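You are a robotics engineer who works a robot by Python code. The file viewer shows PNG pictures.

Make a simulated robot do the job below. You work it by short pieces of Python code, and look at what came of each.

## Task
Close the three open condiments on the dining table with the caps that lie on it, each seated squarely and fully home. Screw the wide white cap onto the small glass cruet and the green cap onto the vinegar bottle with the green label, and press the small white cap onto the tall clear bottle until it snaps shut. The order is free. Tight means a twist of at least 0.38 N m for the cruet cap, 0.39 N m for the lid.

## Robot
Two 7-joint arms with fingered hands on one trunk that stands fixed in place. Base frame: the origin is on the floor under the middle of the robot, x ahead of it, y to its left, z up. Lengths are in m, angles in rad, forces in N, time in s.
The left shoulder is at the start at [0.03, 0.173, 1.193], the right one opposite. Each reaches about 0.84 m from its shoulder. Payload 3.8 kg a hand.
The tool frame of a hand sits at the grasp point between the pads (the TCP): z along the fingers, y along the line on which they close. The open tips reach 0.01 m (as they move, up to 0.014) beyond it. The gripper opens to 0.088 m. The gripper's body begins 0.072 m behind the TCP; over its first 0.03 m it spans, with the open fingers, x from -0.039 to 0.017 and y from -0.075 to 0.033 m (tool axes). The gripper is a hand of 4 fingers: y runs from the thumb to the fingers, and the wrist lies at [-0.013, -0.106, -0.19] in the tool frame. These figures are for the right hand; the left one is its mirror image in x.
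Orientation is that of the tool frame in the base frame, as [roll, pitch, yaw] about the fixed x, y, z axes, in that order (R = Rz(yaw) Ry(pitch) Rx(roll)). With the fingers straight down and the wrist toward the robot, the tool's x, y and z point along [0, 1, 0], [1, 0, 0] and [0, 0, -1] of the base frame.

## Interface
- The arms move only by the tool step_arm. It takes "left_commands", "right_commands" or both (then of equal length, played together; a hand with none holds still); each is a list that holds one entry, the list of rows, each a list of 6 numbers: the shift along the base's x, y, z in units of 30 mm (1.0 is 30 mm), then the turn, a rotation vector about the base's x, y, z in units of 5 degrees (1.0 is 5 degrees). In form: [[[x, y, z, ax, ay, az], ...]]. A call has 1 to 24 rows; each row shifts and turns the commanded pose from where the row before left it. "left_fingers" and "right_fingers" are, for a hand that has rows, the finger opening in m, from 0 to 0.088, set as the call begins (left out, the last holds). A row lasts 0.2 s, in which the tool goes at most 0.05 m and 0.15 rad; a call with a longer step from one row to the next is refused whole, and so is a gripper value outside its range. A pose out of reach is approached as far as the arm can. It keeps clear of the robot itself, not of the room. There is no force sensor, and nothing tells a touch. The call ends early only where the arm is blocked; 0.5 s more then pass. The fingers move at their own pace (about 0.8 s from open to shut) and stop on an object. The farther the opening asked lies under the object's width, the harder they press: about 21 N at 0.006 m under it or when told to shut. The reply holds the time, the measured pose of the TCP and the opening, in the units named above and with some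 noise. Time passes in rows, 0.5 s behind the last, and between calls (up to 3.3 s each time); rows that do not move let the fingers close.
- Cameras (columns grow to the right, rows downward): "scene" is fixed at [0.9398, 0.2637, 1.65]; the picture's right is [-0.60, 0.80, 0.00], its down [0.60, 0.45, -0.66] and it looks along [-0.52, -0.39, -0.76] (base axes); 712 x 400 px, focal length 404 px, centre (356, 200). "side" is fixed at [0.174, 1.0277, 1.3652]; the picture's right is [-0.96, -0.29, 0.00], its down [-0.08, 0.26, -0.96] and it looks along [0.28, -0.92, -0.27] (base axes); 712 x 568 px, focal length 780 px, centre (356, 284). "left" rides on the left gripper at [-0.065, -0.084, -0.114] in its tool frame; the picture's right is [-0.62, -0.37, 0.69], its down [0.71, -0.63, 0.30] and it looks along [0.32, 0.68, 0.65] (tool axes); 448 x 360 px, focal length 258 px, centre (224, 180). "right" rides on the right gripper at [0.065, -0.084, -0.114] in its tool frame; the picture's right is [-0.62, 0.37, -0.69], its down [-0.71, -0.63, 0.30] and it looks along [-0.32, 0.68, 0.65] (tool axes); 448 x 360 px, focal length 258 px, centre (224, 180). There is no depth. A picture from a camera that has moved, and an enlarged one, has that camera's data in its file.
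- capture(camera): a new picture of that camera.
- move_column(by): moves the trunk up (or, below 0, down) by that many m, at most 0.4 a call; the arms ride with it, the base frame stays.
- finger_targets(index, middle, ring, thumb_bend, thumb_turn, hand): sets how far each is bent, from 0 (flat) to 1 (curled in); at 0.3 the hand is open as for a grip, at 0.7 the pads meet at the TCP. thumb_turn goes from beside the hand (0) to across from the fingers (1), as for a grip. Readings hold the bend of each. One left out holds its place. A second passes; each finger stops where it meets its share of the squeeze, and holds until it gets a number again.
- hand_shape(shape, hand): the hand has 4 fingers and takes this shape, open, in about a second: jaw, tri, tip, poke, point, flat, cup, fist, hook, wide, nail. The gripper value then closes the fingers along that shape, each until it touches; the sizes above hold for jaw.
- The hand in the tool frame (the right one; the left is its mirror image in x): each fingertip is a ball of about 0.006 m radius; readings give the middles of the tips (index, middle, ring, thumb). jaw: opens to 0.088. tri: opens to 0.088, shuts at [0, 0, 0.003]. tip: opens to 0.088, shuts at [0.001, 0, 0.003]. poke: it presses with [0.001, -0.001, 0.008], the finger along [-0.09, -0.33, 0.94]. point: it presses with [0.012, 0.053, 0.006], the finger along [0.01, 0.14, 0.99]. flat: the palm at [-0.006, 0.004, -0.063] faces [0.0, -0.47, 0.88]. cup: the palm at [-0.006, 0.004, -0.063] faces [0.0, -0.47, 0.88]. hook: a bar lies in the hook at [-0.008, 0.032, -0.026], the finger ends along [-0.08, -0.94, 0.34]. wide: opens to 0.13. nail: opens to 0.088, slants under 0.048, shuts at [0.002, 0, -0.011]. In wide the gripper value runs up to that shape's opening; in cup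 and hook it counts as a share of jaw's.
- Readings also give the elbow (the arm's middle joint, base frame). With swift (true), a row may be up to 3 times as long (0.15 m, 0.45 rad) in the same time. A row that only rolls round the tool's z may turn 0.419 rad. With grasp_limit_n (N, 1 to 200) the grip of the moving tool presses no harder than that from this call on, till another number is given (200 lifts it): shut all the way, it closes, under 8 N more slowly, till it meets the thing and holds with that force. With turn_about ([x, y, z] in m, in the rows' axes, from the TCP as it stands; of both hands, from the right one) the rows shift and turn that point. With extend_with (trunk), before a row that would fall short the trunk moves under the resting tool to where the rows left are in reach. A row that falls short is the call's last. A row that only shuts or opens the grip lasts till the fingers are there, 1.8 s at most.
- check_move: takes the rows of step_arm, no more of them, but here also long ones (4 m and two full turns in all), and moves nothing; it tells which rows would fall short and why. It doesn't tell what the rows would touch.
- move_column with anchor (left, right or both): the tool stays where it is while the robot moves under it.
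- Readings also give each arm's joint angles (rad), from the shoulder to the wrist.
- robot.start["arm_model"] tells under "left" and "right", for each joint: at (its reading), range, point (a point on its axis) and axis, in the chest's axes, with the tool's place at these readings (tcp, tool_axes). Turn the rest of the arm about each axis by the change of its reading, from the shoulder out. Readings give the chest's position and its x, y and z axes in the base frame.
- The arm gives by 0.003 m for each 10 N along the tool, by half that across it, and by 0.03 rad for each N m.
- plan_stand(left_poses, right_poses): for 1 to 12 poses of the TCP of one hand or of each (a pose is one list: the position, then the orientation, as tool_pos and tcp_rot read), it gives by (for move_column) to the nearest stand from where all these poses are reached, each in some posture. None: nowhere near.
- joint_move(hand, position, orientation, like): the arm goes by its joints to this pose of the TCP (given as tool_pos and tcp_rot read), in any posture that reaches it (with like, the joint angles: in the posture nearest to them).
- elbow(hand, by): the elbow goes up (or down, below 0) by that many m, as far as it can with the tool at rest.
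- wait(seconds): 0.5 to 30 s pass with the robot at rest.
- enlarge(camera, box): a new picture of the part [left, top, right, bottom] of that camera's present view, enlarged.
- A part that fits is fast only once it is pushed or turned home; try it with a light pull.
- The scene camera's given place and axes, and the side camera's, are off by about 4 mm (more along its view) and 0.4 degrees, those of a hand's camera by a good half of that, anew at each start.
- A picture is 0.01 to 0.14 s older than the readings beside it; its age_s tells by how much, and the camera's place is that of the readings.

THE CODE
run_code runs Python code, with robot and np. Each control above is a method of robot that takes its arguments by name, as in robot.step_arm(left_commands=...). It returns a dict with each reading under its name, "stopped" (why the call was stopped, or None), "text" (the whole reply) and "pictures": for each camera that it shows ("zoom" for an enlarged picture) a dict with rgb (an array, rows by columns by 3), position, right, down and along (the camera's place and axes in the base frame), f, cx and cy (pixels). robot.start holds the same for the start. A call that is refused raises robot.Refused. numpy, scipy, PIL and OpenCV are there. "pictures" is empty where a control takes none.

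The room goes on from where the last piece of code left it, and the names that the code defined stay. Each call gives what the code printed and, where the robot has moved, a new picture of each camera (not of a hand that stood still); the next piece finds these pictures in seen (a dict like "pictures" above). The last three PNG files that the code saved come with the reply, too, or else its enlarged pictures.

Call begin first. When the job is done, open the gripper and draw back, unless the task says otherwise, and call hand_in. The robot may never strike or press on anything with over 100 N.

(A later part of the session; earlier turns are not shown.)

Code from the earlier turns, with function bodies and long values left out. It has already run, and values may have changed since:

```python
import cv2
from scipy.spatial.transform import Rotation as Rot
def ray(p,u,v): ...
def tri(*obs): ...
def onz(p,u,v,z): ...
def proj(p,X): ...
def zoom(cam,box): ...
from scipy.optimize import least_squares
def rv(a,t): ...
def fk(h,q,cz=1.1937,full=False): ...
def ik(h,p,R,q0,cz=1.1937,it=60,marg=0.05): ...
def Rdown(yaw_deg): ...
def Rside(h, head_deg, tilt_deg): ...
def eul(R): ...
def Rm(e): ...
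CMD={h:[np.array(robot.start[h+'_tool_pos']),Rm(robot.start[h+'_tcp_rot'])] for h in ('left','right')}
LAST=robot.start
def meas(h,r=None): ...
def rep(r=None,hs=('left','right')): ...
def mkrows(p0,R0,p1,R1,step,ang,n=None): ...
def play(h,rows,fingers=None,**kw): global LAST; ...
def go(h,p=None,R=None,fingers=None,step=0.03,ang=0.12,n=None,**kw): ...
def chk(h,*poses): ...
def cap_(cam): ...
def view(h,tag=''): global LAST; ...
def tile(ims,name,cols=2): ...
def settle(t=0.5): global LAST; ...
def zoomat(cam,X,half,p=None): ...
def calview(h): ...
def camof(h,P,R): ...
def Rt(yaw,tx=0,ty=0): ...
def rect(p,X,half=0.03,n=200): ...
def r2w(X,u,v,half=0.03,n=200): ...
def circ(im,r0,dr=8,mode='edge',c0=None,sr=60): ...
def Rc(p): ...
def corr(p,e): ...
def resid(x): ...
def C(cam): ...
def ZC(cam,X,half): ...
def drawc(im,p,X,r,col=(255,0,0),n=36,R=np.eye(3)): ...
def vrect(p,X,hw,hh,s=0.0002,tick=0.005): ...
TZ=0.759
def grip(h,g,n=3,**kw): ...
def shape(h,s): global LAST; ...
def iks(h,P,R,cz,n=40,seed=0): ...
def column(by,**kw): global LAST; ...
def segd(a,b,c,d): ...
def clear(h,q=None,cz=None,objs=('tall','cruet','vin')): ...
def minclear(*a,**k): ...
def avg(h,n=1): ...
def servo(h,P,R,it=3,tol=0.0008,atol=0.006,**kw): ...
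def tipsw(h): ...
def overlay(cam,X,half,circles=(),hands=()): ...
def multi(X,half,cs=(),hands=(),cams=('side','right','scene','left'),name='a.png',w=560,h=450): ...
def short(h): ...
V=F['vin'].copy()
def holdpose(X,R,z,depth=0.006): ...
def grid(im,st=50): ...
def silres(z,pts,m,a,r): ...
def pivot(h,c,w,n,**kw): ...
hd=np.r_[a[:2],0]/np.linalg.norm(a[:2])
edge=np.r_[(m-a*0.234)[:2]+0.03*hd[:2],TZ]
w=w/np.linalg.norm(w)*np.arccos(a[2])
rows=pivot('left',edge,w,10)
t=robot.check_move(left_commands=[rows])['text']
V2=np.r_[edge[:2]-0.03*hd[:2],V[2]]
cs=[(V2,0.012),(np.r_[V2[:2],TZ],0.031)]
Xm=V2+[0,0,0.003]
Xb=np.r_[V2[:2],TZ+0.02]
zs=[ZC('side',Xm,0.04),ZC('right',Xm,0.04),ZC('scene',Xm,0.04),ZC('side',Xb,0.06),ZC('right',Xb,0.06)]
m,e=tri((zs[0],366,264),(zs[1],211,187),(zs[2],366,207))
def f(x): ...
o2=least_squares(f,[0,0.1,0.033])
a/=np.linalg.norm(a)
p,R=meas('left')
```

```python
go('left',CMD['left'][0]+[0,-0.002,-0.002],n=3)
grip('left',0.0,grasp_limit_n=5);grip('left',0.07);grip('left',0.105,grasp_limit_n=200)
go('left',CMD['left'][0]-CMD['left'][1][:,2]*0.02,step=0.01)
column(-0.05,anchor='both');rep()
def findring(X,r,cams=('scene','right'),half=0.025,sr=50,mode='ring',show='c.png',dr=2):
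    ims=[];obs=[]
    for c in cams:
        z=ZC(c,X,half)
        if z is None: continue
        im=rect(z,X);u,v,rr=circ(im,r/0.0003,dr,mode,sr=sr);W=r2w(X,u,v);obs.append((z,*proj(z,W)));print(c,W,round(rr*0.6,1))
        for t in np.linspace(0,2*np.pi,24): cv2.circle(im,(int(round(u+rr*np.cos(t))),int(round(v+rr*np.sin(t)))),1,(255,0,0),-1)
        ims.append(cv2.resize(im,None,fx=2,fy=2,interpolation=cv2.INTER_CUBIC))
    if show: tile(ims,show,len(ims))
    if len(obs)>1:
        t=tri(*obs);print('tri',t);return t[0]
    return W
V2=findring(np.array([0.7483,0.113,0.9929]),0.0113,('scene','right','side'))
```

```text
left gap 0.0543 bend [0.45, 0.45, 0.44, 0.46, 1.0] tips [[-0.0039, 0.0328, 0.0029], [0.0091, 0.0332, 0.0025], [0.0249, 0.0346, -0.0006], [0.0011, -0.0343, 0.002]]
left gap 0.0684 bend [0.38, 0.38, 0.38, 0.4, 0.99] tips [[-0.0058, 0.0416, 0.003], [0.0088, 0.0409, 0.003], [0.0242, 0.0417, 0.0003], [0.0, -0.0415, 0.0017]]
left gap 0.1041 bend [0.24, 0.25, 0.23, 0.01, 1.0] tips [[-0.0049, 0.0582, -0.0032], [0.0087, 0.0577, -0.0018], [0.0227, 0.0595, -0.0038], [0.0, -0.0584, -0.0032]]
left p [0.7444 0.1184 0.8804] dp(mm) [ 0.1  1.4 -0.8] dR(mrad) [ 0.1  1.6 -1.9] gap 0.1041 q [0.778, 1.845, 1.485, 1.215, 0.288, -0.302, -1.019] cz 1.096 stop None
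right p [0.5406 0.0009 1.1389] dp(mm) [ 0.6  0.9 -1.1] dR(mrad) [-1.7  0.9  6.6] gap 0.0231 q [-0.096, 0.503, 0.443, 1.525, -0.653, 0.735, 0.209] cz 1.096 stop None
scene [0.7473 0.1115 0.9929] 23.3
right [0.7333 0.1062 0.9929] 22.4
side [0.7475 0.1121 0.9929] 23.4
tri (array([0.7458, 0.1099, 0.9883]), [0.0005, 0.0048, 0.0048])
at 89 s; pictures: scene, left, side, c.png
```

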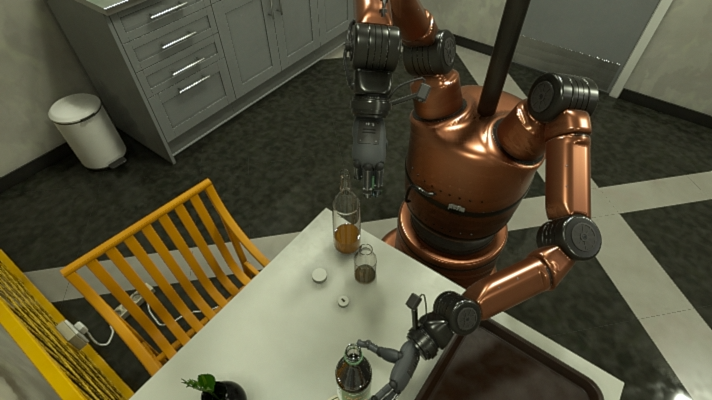

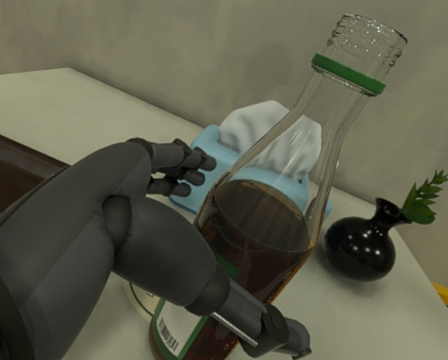

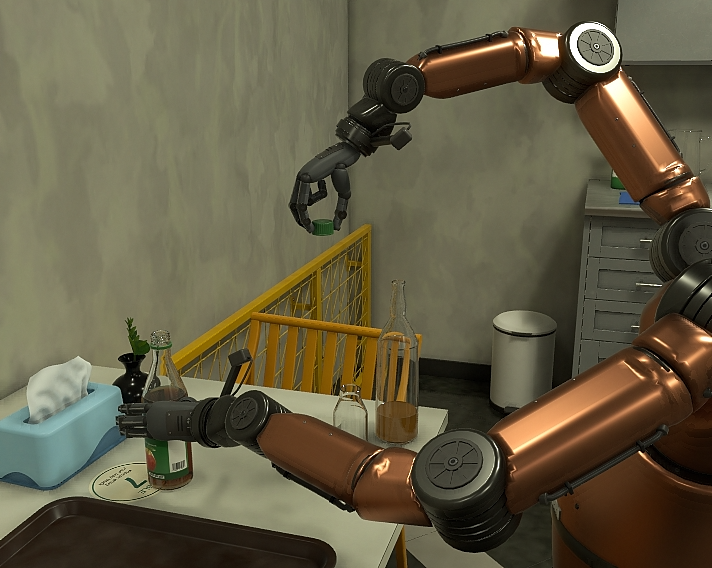

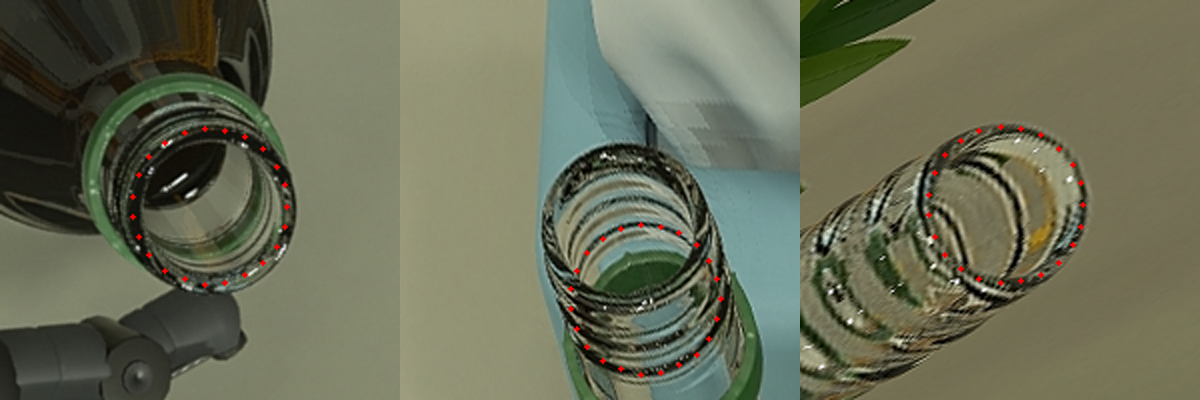

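```python
V2=np.array([0.7473,0.1117,0.9929]);RL=Rside('left',-52,2)
P0=holdpose(V2,RL,0.868,-0.005);PL=holdpose(V2,RL,0.868,0.020)
chk('left',(P0,RL),(PL,RL))
go('left',P0,RL,step=0.01,ang=0.06);go('left',PL,step=0.006,fingers=0.09);rep(hs=['left']);print(LAST['left_elbow'])
cs=[(V2,0.012),(np.r_[V2[:2],TZ],0.031)]
multi(np.r_[V2[:2],0.88],0.13,cs,['left'])
```

```text
every row is in reach
left fingertips at the last pose, as now bent (base frame): [[0.804, 0.135, 0.871], [0.805, 0.134, 0.857], [0.804, 0.137, 0.843], [0.712, 0.063, 0.866]]
left p [0.7611 0.0976 0.8661] dp(mm) [ 1.5  1.7 -1.2] dR(mrad) [ 2.  -1.2 -5.5] gap 0.0896 q [0.539, 1.644, 0.84, 0.99, -0.97, -0.532, 1.037] cz 1.0907 stop None
[0.3164, 0.2923, 0.9975]
at 94 s; pictures: scene, left, side, a.png
```

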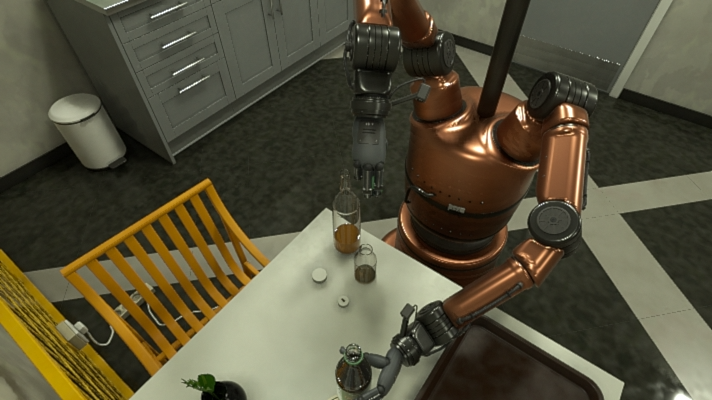

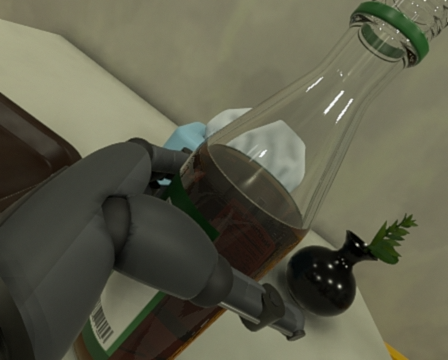

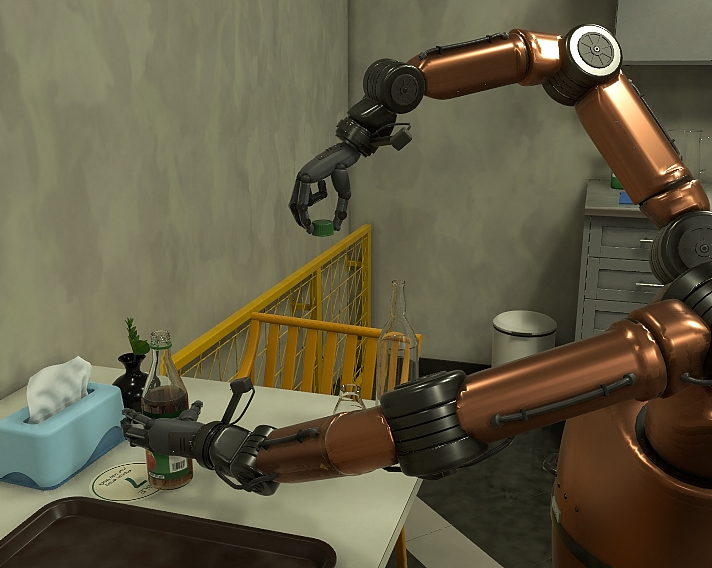

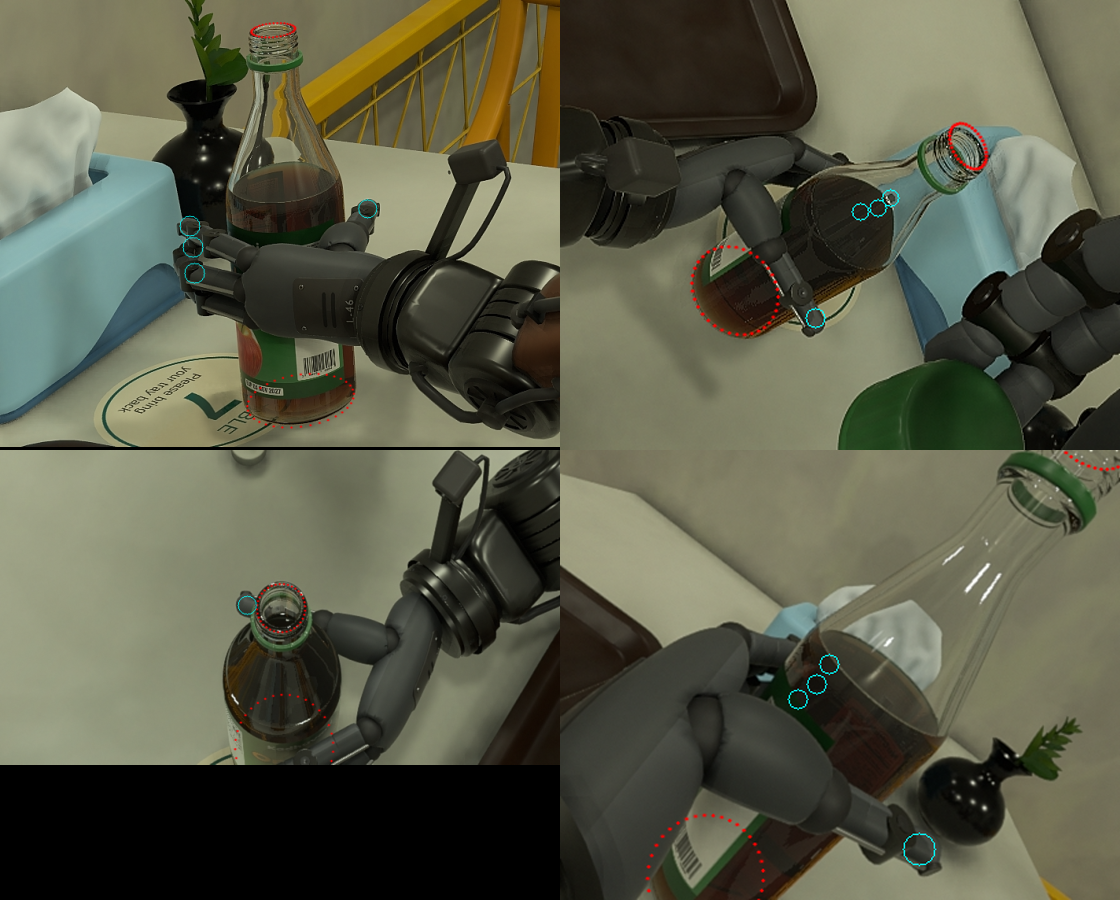

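```python
grip('left',0.07);grip('left',0.0,n=6,grasp_limit_n=200);rep(hs=['left'])
multi(np.r_[V2[:2],0.88],0.13,cs,['left'])
```

```text
left gap 0.0688 bend [0.42, 0.4, 0.44, 0.37, 0.98] tips [[-0.005, 0.0356, 0.0037], [0.0091, 0.0392, 0.0044], [0.0233, 0.0344, 0.0003], [-0.0014, -0.0383, 0.004]]
left gap 0.0489 bend [0.47, 0.47, 0.47, 0.48, 0.99] tips [[-0.0053, 0.0321, 0.0029], [0.0086, 0.0321, 0.0025], [0.0238, 0.0322, 0.0001], [-0.001, -0.029, 0.003]]
left p [0.7609 0.0971 0.866 ] dp(mm) [ 1.3  1.2 -1.3] dR(mrad) [ 0.2 -0.4 -3.4] gap 0.0489 q [0.539, 1.646, 0.841, 0.991, -0.967, -0.534, 1.035] cz 1.0907 stop None
at 99 s; pictures: scene, left, side, a.png
```

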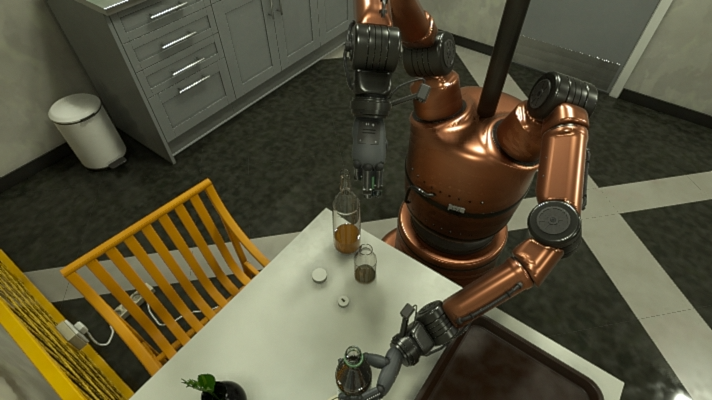

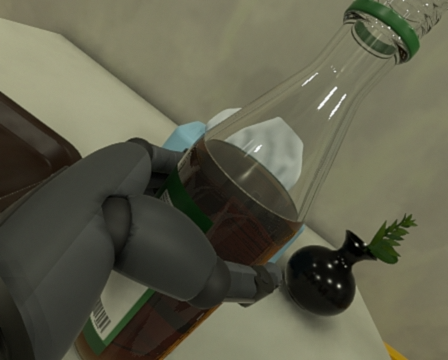

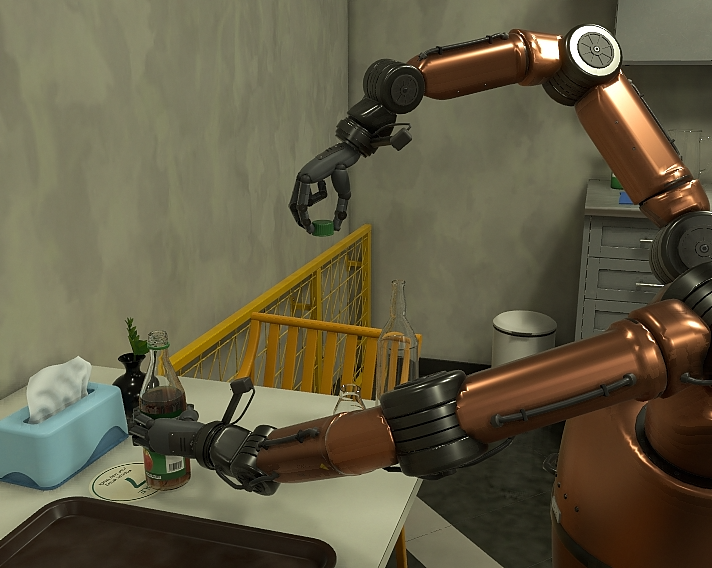

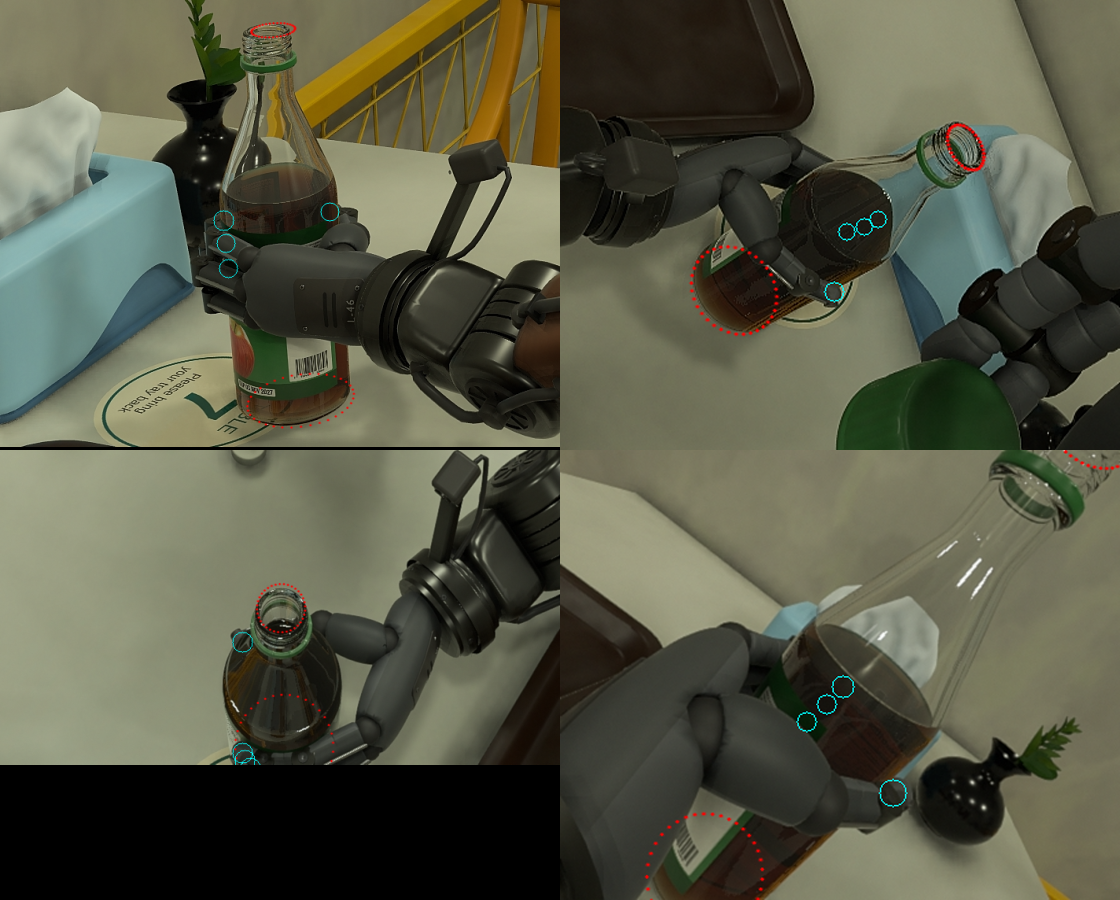

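```python
VIN_HOME=(CMD['left'][0].copy(),CMD['left'][1].copy())
V3=findring(V2+[0.003,0.001,0],0.0113,('scene','side'),show=None)
b0=cap_('left')['rgb']
go('left',CMD['left'][0]+[0,0,0.010],step=0.003);rep(hs=['left']);settle(1.0);print(LAST['left_finger_gap'])
b1=cap_('left')['rgb'];tile([b0,b1,(np.abs(b0.astype(int)-b1)*2).clip(0,255).astype(np.uint8)],'a.png',3)
V4=findring(V3+[0,0,0.009],0.0113,('scene','side'))
```

```text
scene [0.7502 0.1136 0.9929] 23.2
side [0.7464 0.1231 0.9929] 22.2
tri (array([0.7506, 0.1139, 0.99  ]), [0.0014, 0.0014])
left p [0.763  0.0964 0.8754] dp(mm) [ 3.4  0.5 -1.9] dR(mrad) [-1.4 -1.7 -4.4] gap 0.0495 q [0.543, 1.62, 0.843, 1.028, -0.925, -0.536, 1.0] cz 1.0929 stop None
0.0495
scene [0.7487 0.1102 0.999 ] 22.8
side [0.7503 0.1137 0.999 ] 22.4
tri (array([0.75  , 0.1113, 0.999 ]), [0.0016, 0.0016])
at 101 s; pictures: scene, left, side, a.png, c.png
```

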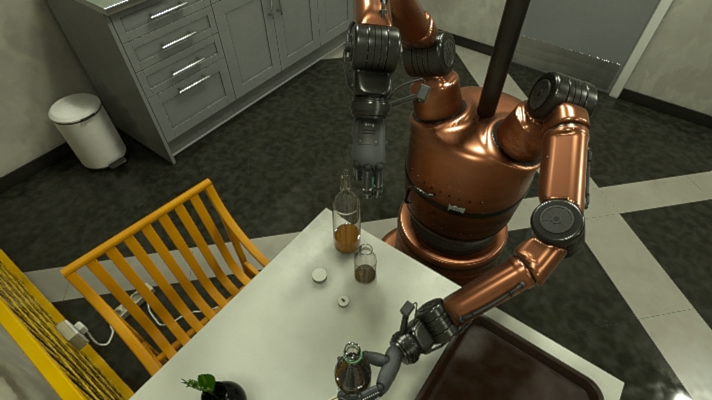

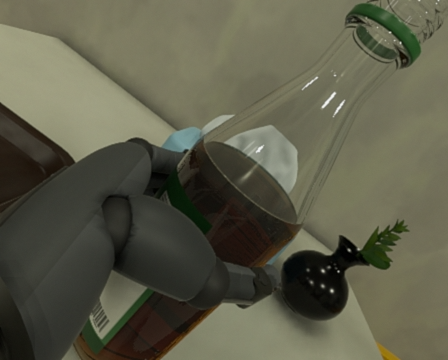

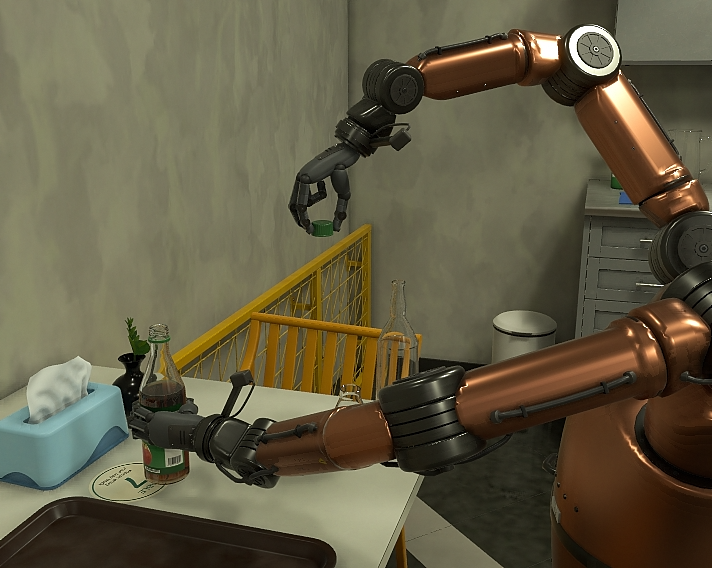

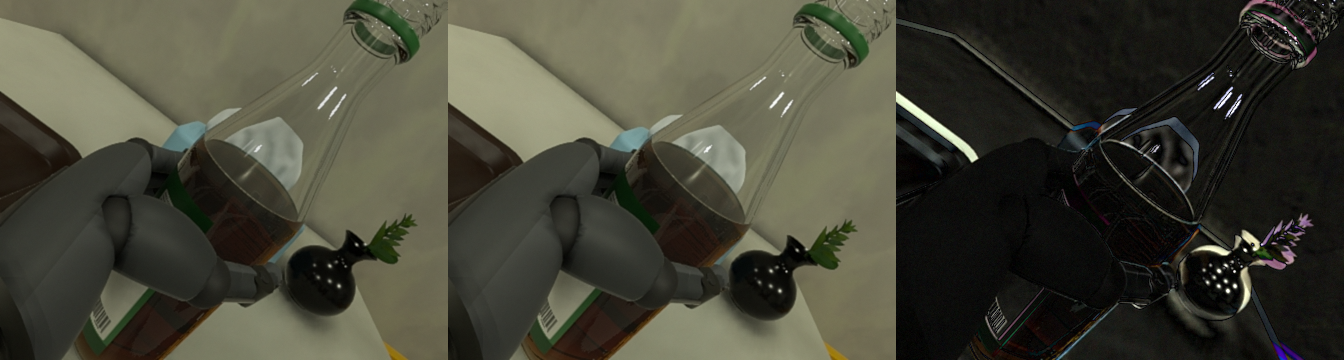

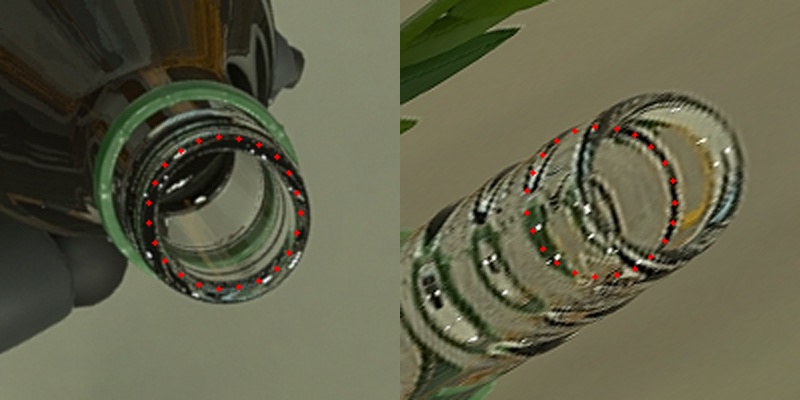

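```python
W=np.array([0.55,0.10]);RW=Rside('left',-62,2)
off=VIN_HOME[1].T@(np.array([0.7502,0.1136,0.868])-VIN_HOME[0]);print(off)
PW=np.r_[W,0.868]-RW@off
chk('left',(PW+[0,0,0.012],RW),(PW,RW))
go('left',PW+[0,0,0.012],RW,step=0.01);rep();print(LAST['left_elbow'])
go('left',PW,step=0.003);rep()
VW=np.r_[W,0.9929]
cs=[(VW,0.012),(np.r_[W,TZ],0.031)]
multi(np.r_[W,0.88],0.13,cs,['left'])
```

```text
[-0.      0.0035 -0.0197]
every row is in reach
left fingertips at the last pose, as now bent (base frame): [[0.587, 0.094, 0.871], [0.586, 0.094, 0.857], [0.585, 0.098, 0.843], [0.532, 0.065, 0.866]]
left p [0.5574 0.0821 0.8781] dp(mm) [ 1.2  1.1 -1.2] dR(mrad) [ 6.4  0.3 -2.9] gap 0.0488 q [0.941, 1.41, 0.735, 1.936, -0.895, -0.827, 0.688] cz 1.0957 stop None
right p [0.5408 0.0015 1.1384] dp(mm) [ 0.8  1.5 -1.6] dR(mrad) [-0.8  1.4  3.6] gap 0.0228 q [-0.096, 0.503, 0.443, 1.525, -0.653, 0.737, 0.209] cz 1.0957 stop None
[0.2396, 0.4133, 1.036]
left p [0.5581 0.0829 0.8672] dp(mm) [ 1.9  1.9 -0.1] dR(mrad) [ 3.5 -0.6  0.1] gap 0.0488 q [0.944, 1.438, 0.723, 1.909, -0.929, -0.827, 0.703] cz 1.0957 stop None
right p [0.5408 0.0015 1.1384] dp(mm) [ 0.8  1.5 -1.6] dR(mrad) [-0.8  1.4  3.6] gap 0.0228 q [-0.096, 0.503, 0.443, 1.525, -0.653, 0.737, 0.209] cz 1.0957 stop None
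at 107 s; pictures: scene, left, side, a.png
```

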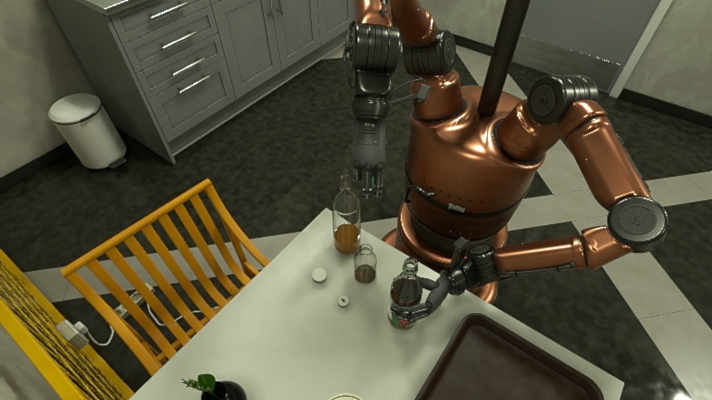

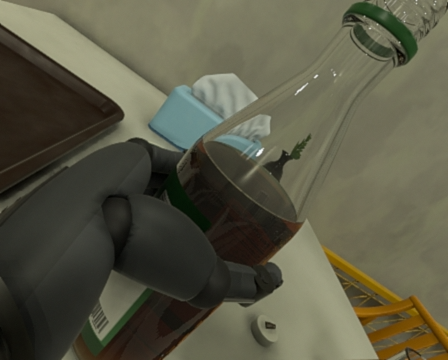

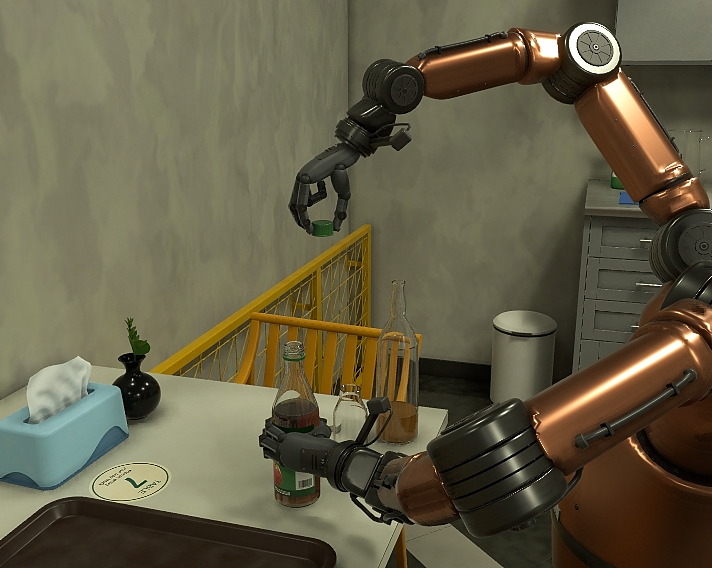

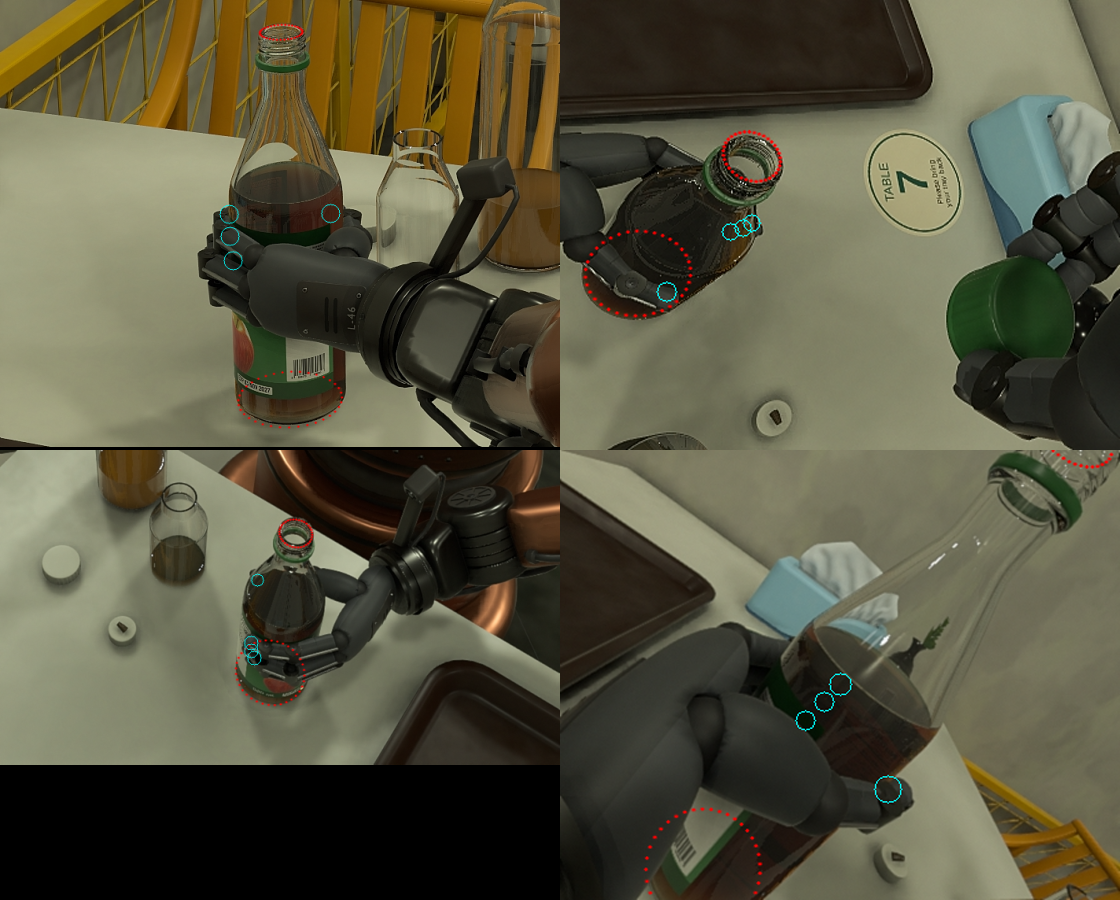

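```python
go('left',CMD['left'][0]+[0,0,-0.001],n=2)
VW=findring(VW,0.0113,('scene',),sr=16);VW2=findring(VW,0.0113,('right',),sr=10,show='b.png')
def capcirc(ct,at,r,hgt,src='cmd',h='right'):
    p,R=CMD[h] if src=='cmd' else meas(h)
    at=np.array(at,float);at/=np.linalg.norm(at);a=R@at;c=p+R@ct
    x=np.cross(a,[0,1,0]);x/=np.linalg.norm(x);Q=np.c_[x,np.cross(a,x),a]
    return [(c,r-0.001,(255,0,0),36,Q),(c-a*hgt,r,(255,255,0),36,Q)]
ct=np.array([0,-0.0003,-0.0045]);at=[0,0,-1]
SH=[]
for yaw in (-10,80):
    go('right',[0.55,0.10,1.04],Rdown(yaw));settle()
    SH.append((CMD['right'][0].copy(),CMD['right'][1].copy(),meas('right'),{c:ZC(c,CMD['right'][0]-[0,0,0.005],0.03) for c in ('side','right','scene')}))
ims=[]
for p,R,mm,zz in SH:
    for c in ('side','right'):
        z=zz[c];im=z['rgb'].copy();pp,RR=(p,R) if c=='side' else mm
        drawc(im,z,pp+RR@ct,0.0145);drawc(im,z,pp+RR@(ct+[0,0,0.018]),0.0157,(255,255,0))
        if c=='side': im=cv2.resize(im[134:434,206:506],None,fx=2,fy=2,interpolation=cv2.INTER_CUBIC)
        else: im=cv2.resize(im,None,fx=1.5,fy=1.5,interpolation=cv2.INTER_CUBIC)
        ims.append(im)
tile(ims,'a.png');rep()
```

```text
scene [0.5496 0.0987 0.9929] 22.2
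right [0.551  0.0989 0.9929] 24.0
left p [0.5579 0.0814 0.8653] dp(mm) [ 1.7  0.4 -1. ] dR(mrad) [ 7.1  1.3 -1.9] gap 0.0488 q [0.944, 1.438, 0.723, 1.909, -0.925, -0.827, 0.702] cz 1.0944 stop None
right p [0.5514 0.1016 1.0378] dp(mm) [ 1.4  1.6 -2.2] dR(mrad) [ 0.2 -2.1  0.9] gap 0.0228 q [0.056, 1.066, 0.902, 1.164, -0.66, 0.979, -0.679] cz 1.0944 stop None
at 113 s; pictures: scene, right, side, c.png, b.png, a.png
```

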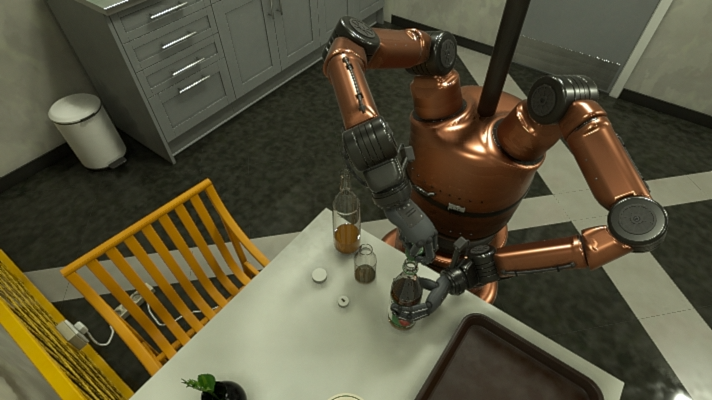

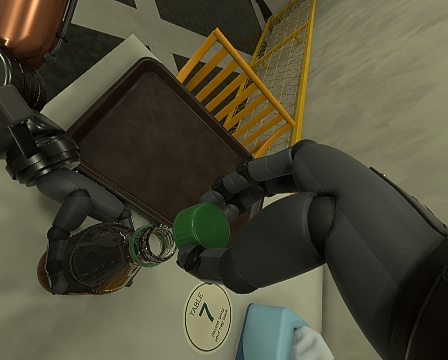

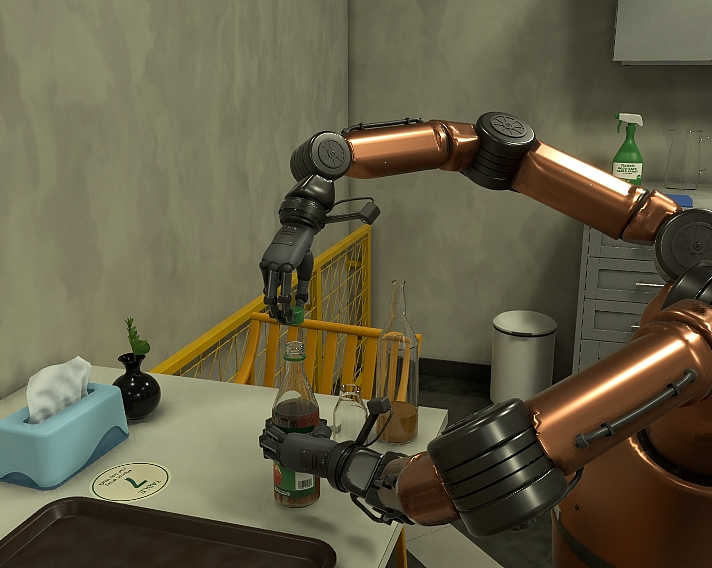

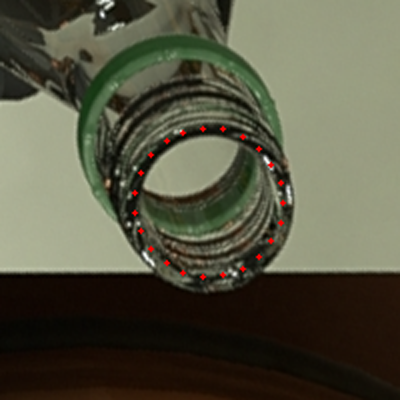

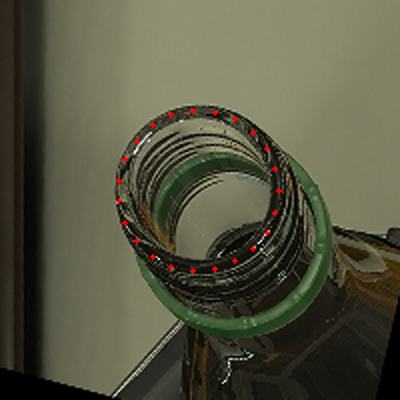

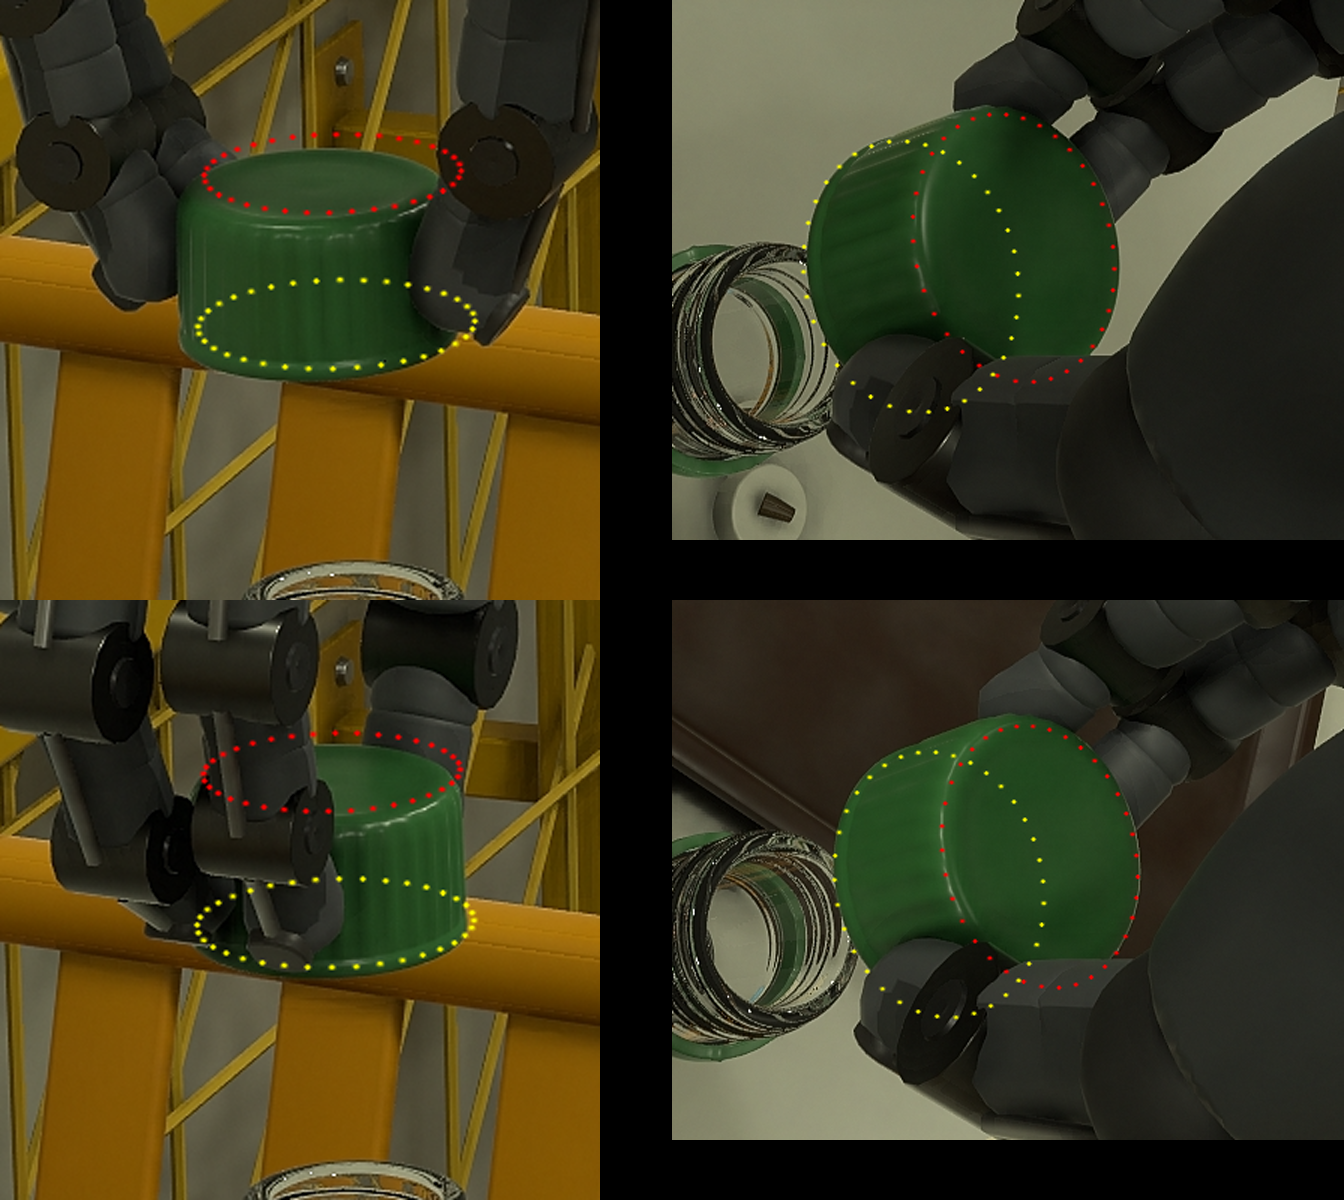

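```python
VW=np.array([0.5497,0.0988,0.9929])
go('right',[VW[0]-0.0012,VW[1]-0.0013,1.0135],Rdown(80),step=0.008);settle();rep(hs=['right'])
def closeup(X,circles,half=0.03,cams=('side','right','scene','left'),name='a.png',crop=0.028):
    ims=[]
    for c in cams:
        z=ZC(c,X,half)
        if z is None: continue
        d=(np.array(X)-z['position'])@z['along'];s=crop*z['f']/d;u,v=proj(z,X);k=260/s
        M=np.array([[k,0,260-k*u+0.5*k-0.5],[0,k,260-k*v+0.5*k-0.5]]);im=cv2.warpAffine(np.ascontiguousarray(z['rgb']),M,(520,520),flags=cv2.INTER_CUBIC)
        q=dict(z);q['f']=z['f']*k;q['cx']=(z['cx']-u)*k+260;q['cy']=(z['cy']-v)*k+260;q['rgb']=im.copy();CU[c]=q
        for cc in circles: drawc(im,q,*cc)
        ims.append(im)
    tile(ims,name,2)
CU={}
closeup(VW+[0,0,0.003],capcirc(ct,at,0.0157,0.018,'m')+[(VW,0.0125,(0,255,255)),(VW-[0,0,0.0175],0.0155,(0,255,255))])
```

```text
right p [0.5474 0.0986 1.0121] dp(mm) [-1.1  1.1 -1.4] dR(mrad) [ 0.2 -2.1  0.9] gap 0.0228 q [0.084, 1.082, 0.881, 1.225, -0.672, 0.913, -0.679] cz 1.0944 stop None
at 115 s; pictures: scene, right, side, a.png
```

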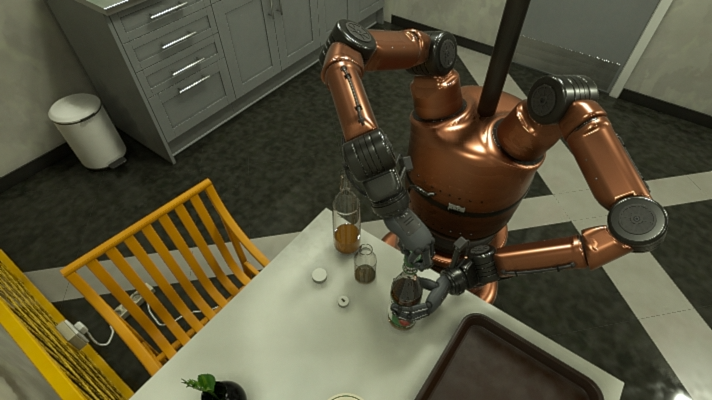

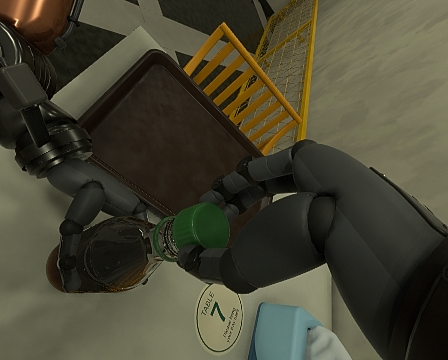

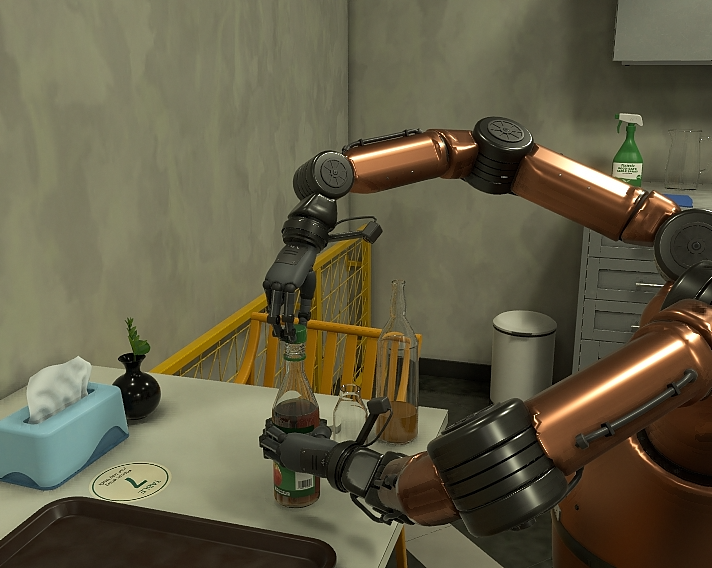

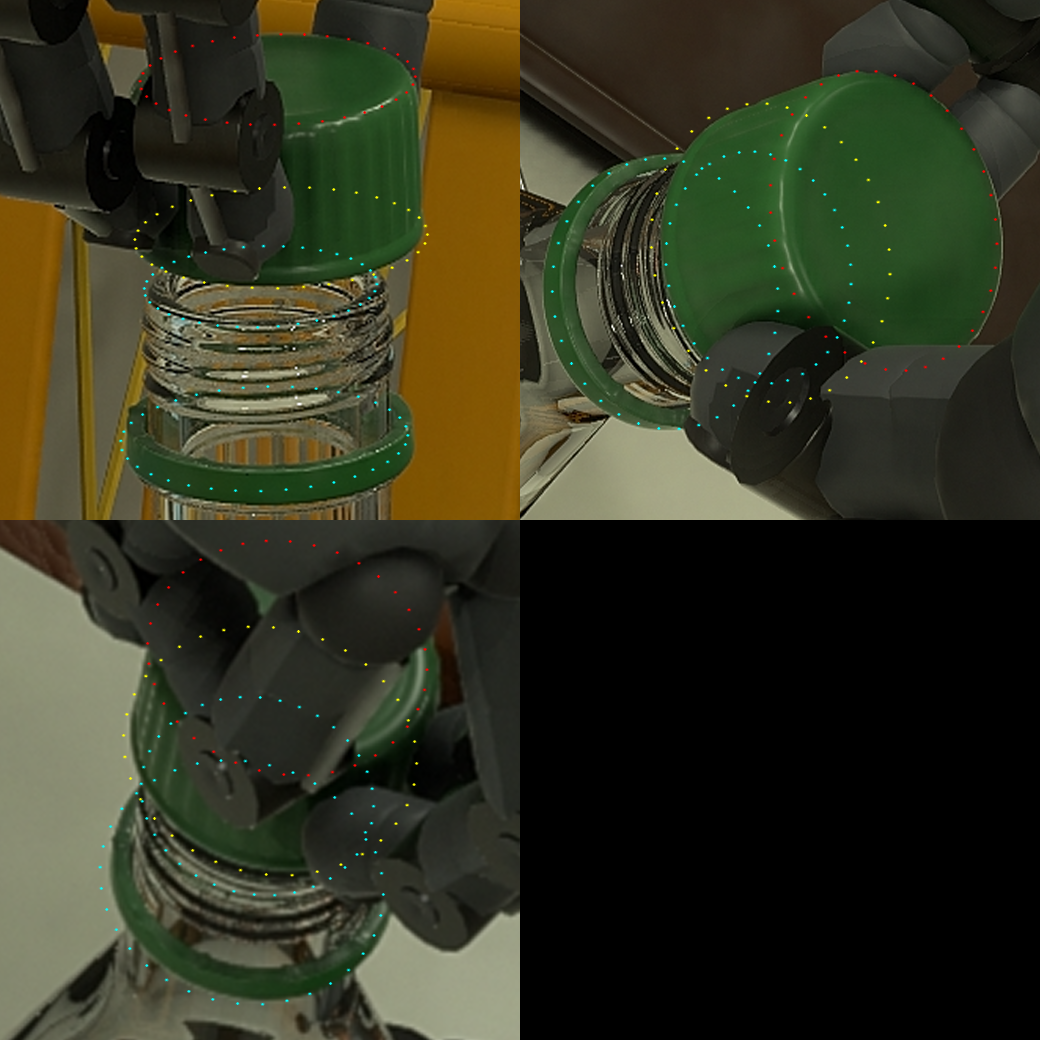

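```python
def st(h='right'):
    p,R=meas(h);print('cmd',(CMD[h][0]*1000).round(1),'d',((p-CMD[h][0])*1000).round(1),'dR',(Rot.from_matrix(R@CMD[h][1].T).as_rotvec()*1000).round(0),'gap',LAST[h+'_finger_gap'],'tipz',[t[2] for t in LAST[h+'_fingertips']])
go('right',[0.5497,0.0980,1.011],n=2);st()
for z in (1.008,1.005,1.002,0.999):
    go('right',[0.5497,0.0980,z],n=2);st()
def vinlook(): closeup(VW+[0,0,-0.004],capcirc(ct,at,0.0157,0.018,'m')+[(VW-[0,0,0.0175],0.0155,(0,255,255))])
vinlook()
```

```text
cmd [ 549.7   98.  1011. ] d [-0.3  2.9 -1.5] dR [ 0. -2.  1.] gap 0.0228 tipz [0.003, 0.0027, -0.0556, 0.0031]
cmd [ 549.7   98.  1008. ] d [ 0.5  1.3 -1.5] dR [ 0. -2.  1.] gap 0.0228 tipz [0.003, 0.0027, -0.0556, 0.0031]
cmd [ 549.7   98.  1005. ] d [ 1.   1.2 -2.5] dR [ 0. -2.  1.] gap 0.0228 tipz [0.003, 0.0027, -0.0556, 0.0031]
cmd [ 549.7   98.  1002. ] d [ 1.2  2.2 -2.5] dR [ 0. -2.  1.] gap 0.0228 tipz [0.003, 0.0028, -0.0556, 0.0016]
cmd [549.7  98.  999. ] d [ 2.5  0.9 -1.4] dR [ 0. -2.  1.] gap 0.0229 tipz [0.003, 0.0028, -0.0556, 0.0033]
at 118 s; pictures: scene, right, side, a.png
```

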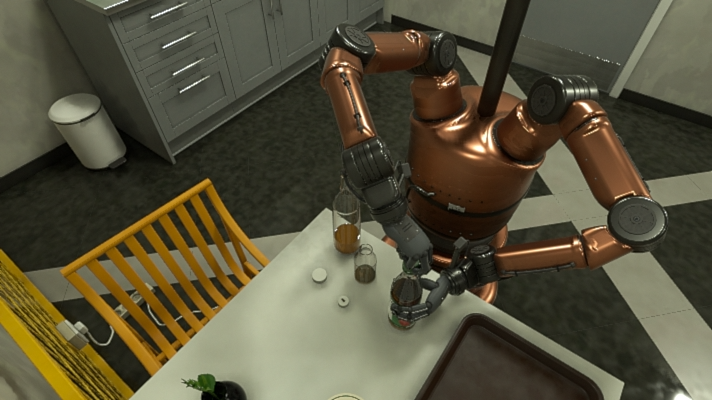

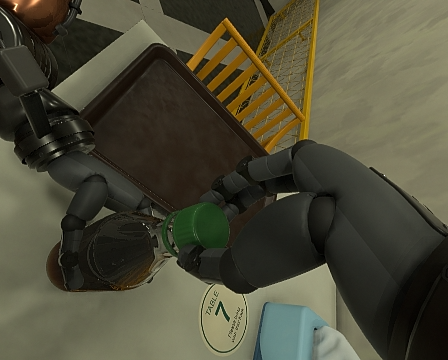

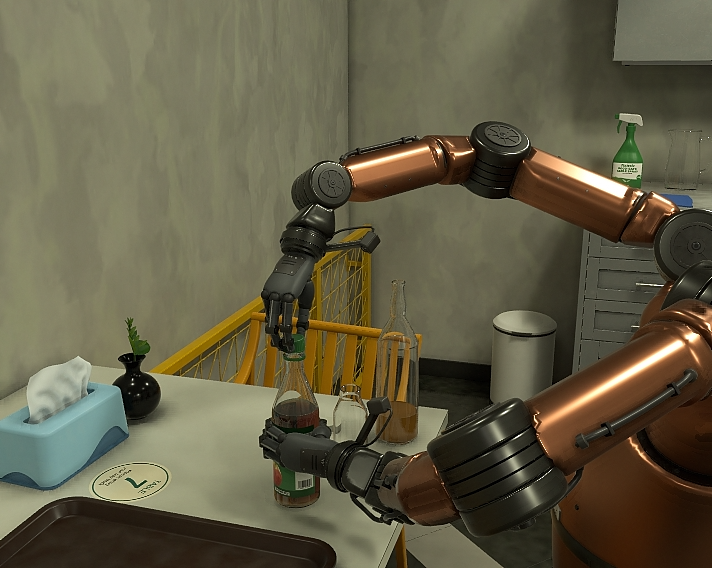

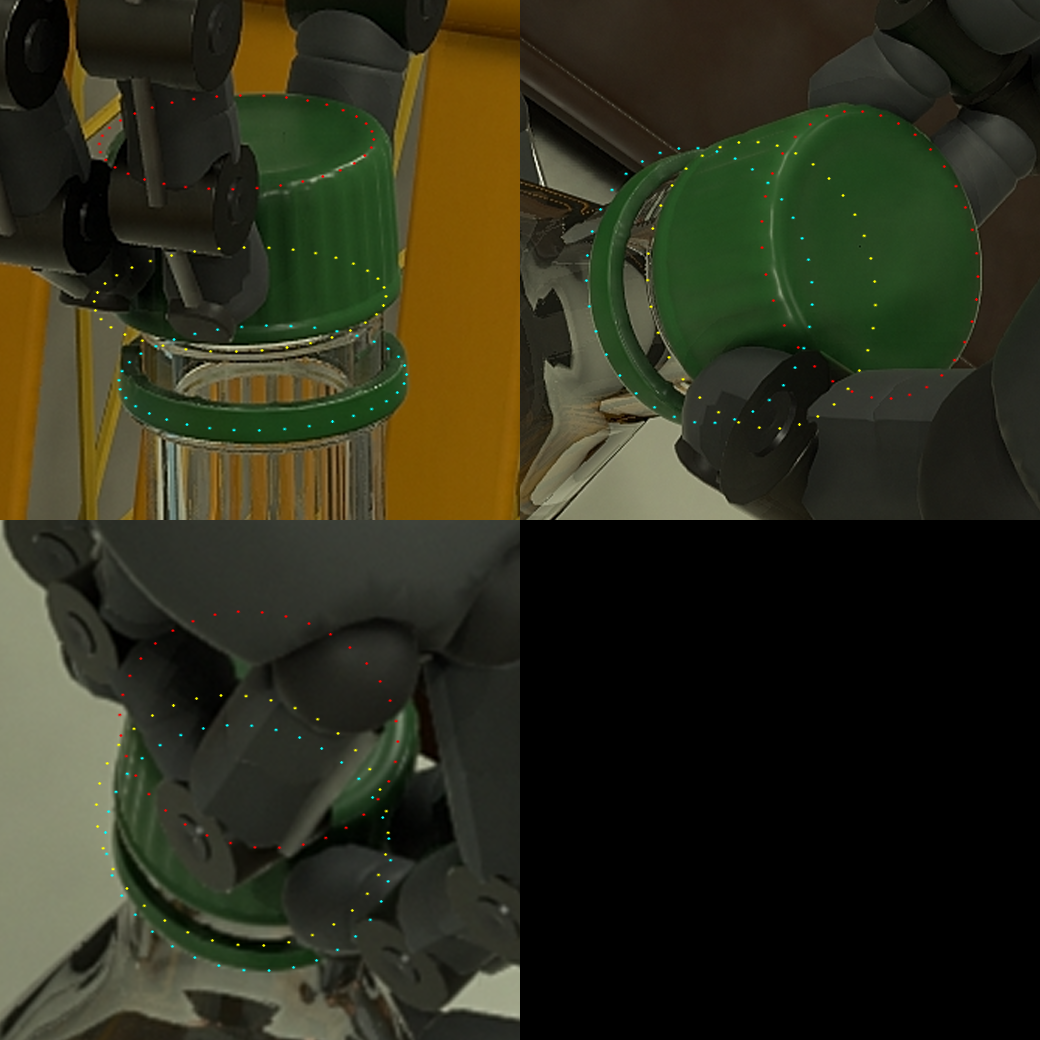

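```python
for z in (0.997,0.995):
    go('right',[0.5490,0.0978,z],n=2);st()
vinlook()
```

```text
cmd [549.   97.8 997. ] d [ 0.7  0.  -0.5] dR [ 0. -2. -0.] gap 0.0229 tipz [0.003, 0.0028, -0.0556, 0.0033]
cmd [549.   97.8 995. ] d [1.  2.2 0.2] dR [ 2. -2. -0.] gap 0.0229 tipz [0.003, 0.0028, -0.0556, 0.0033]
at 120 s; pictures: scene, right, side, a.png
```

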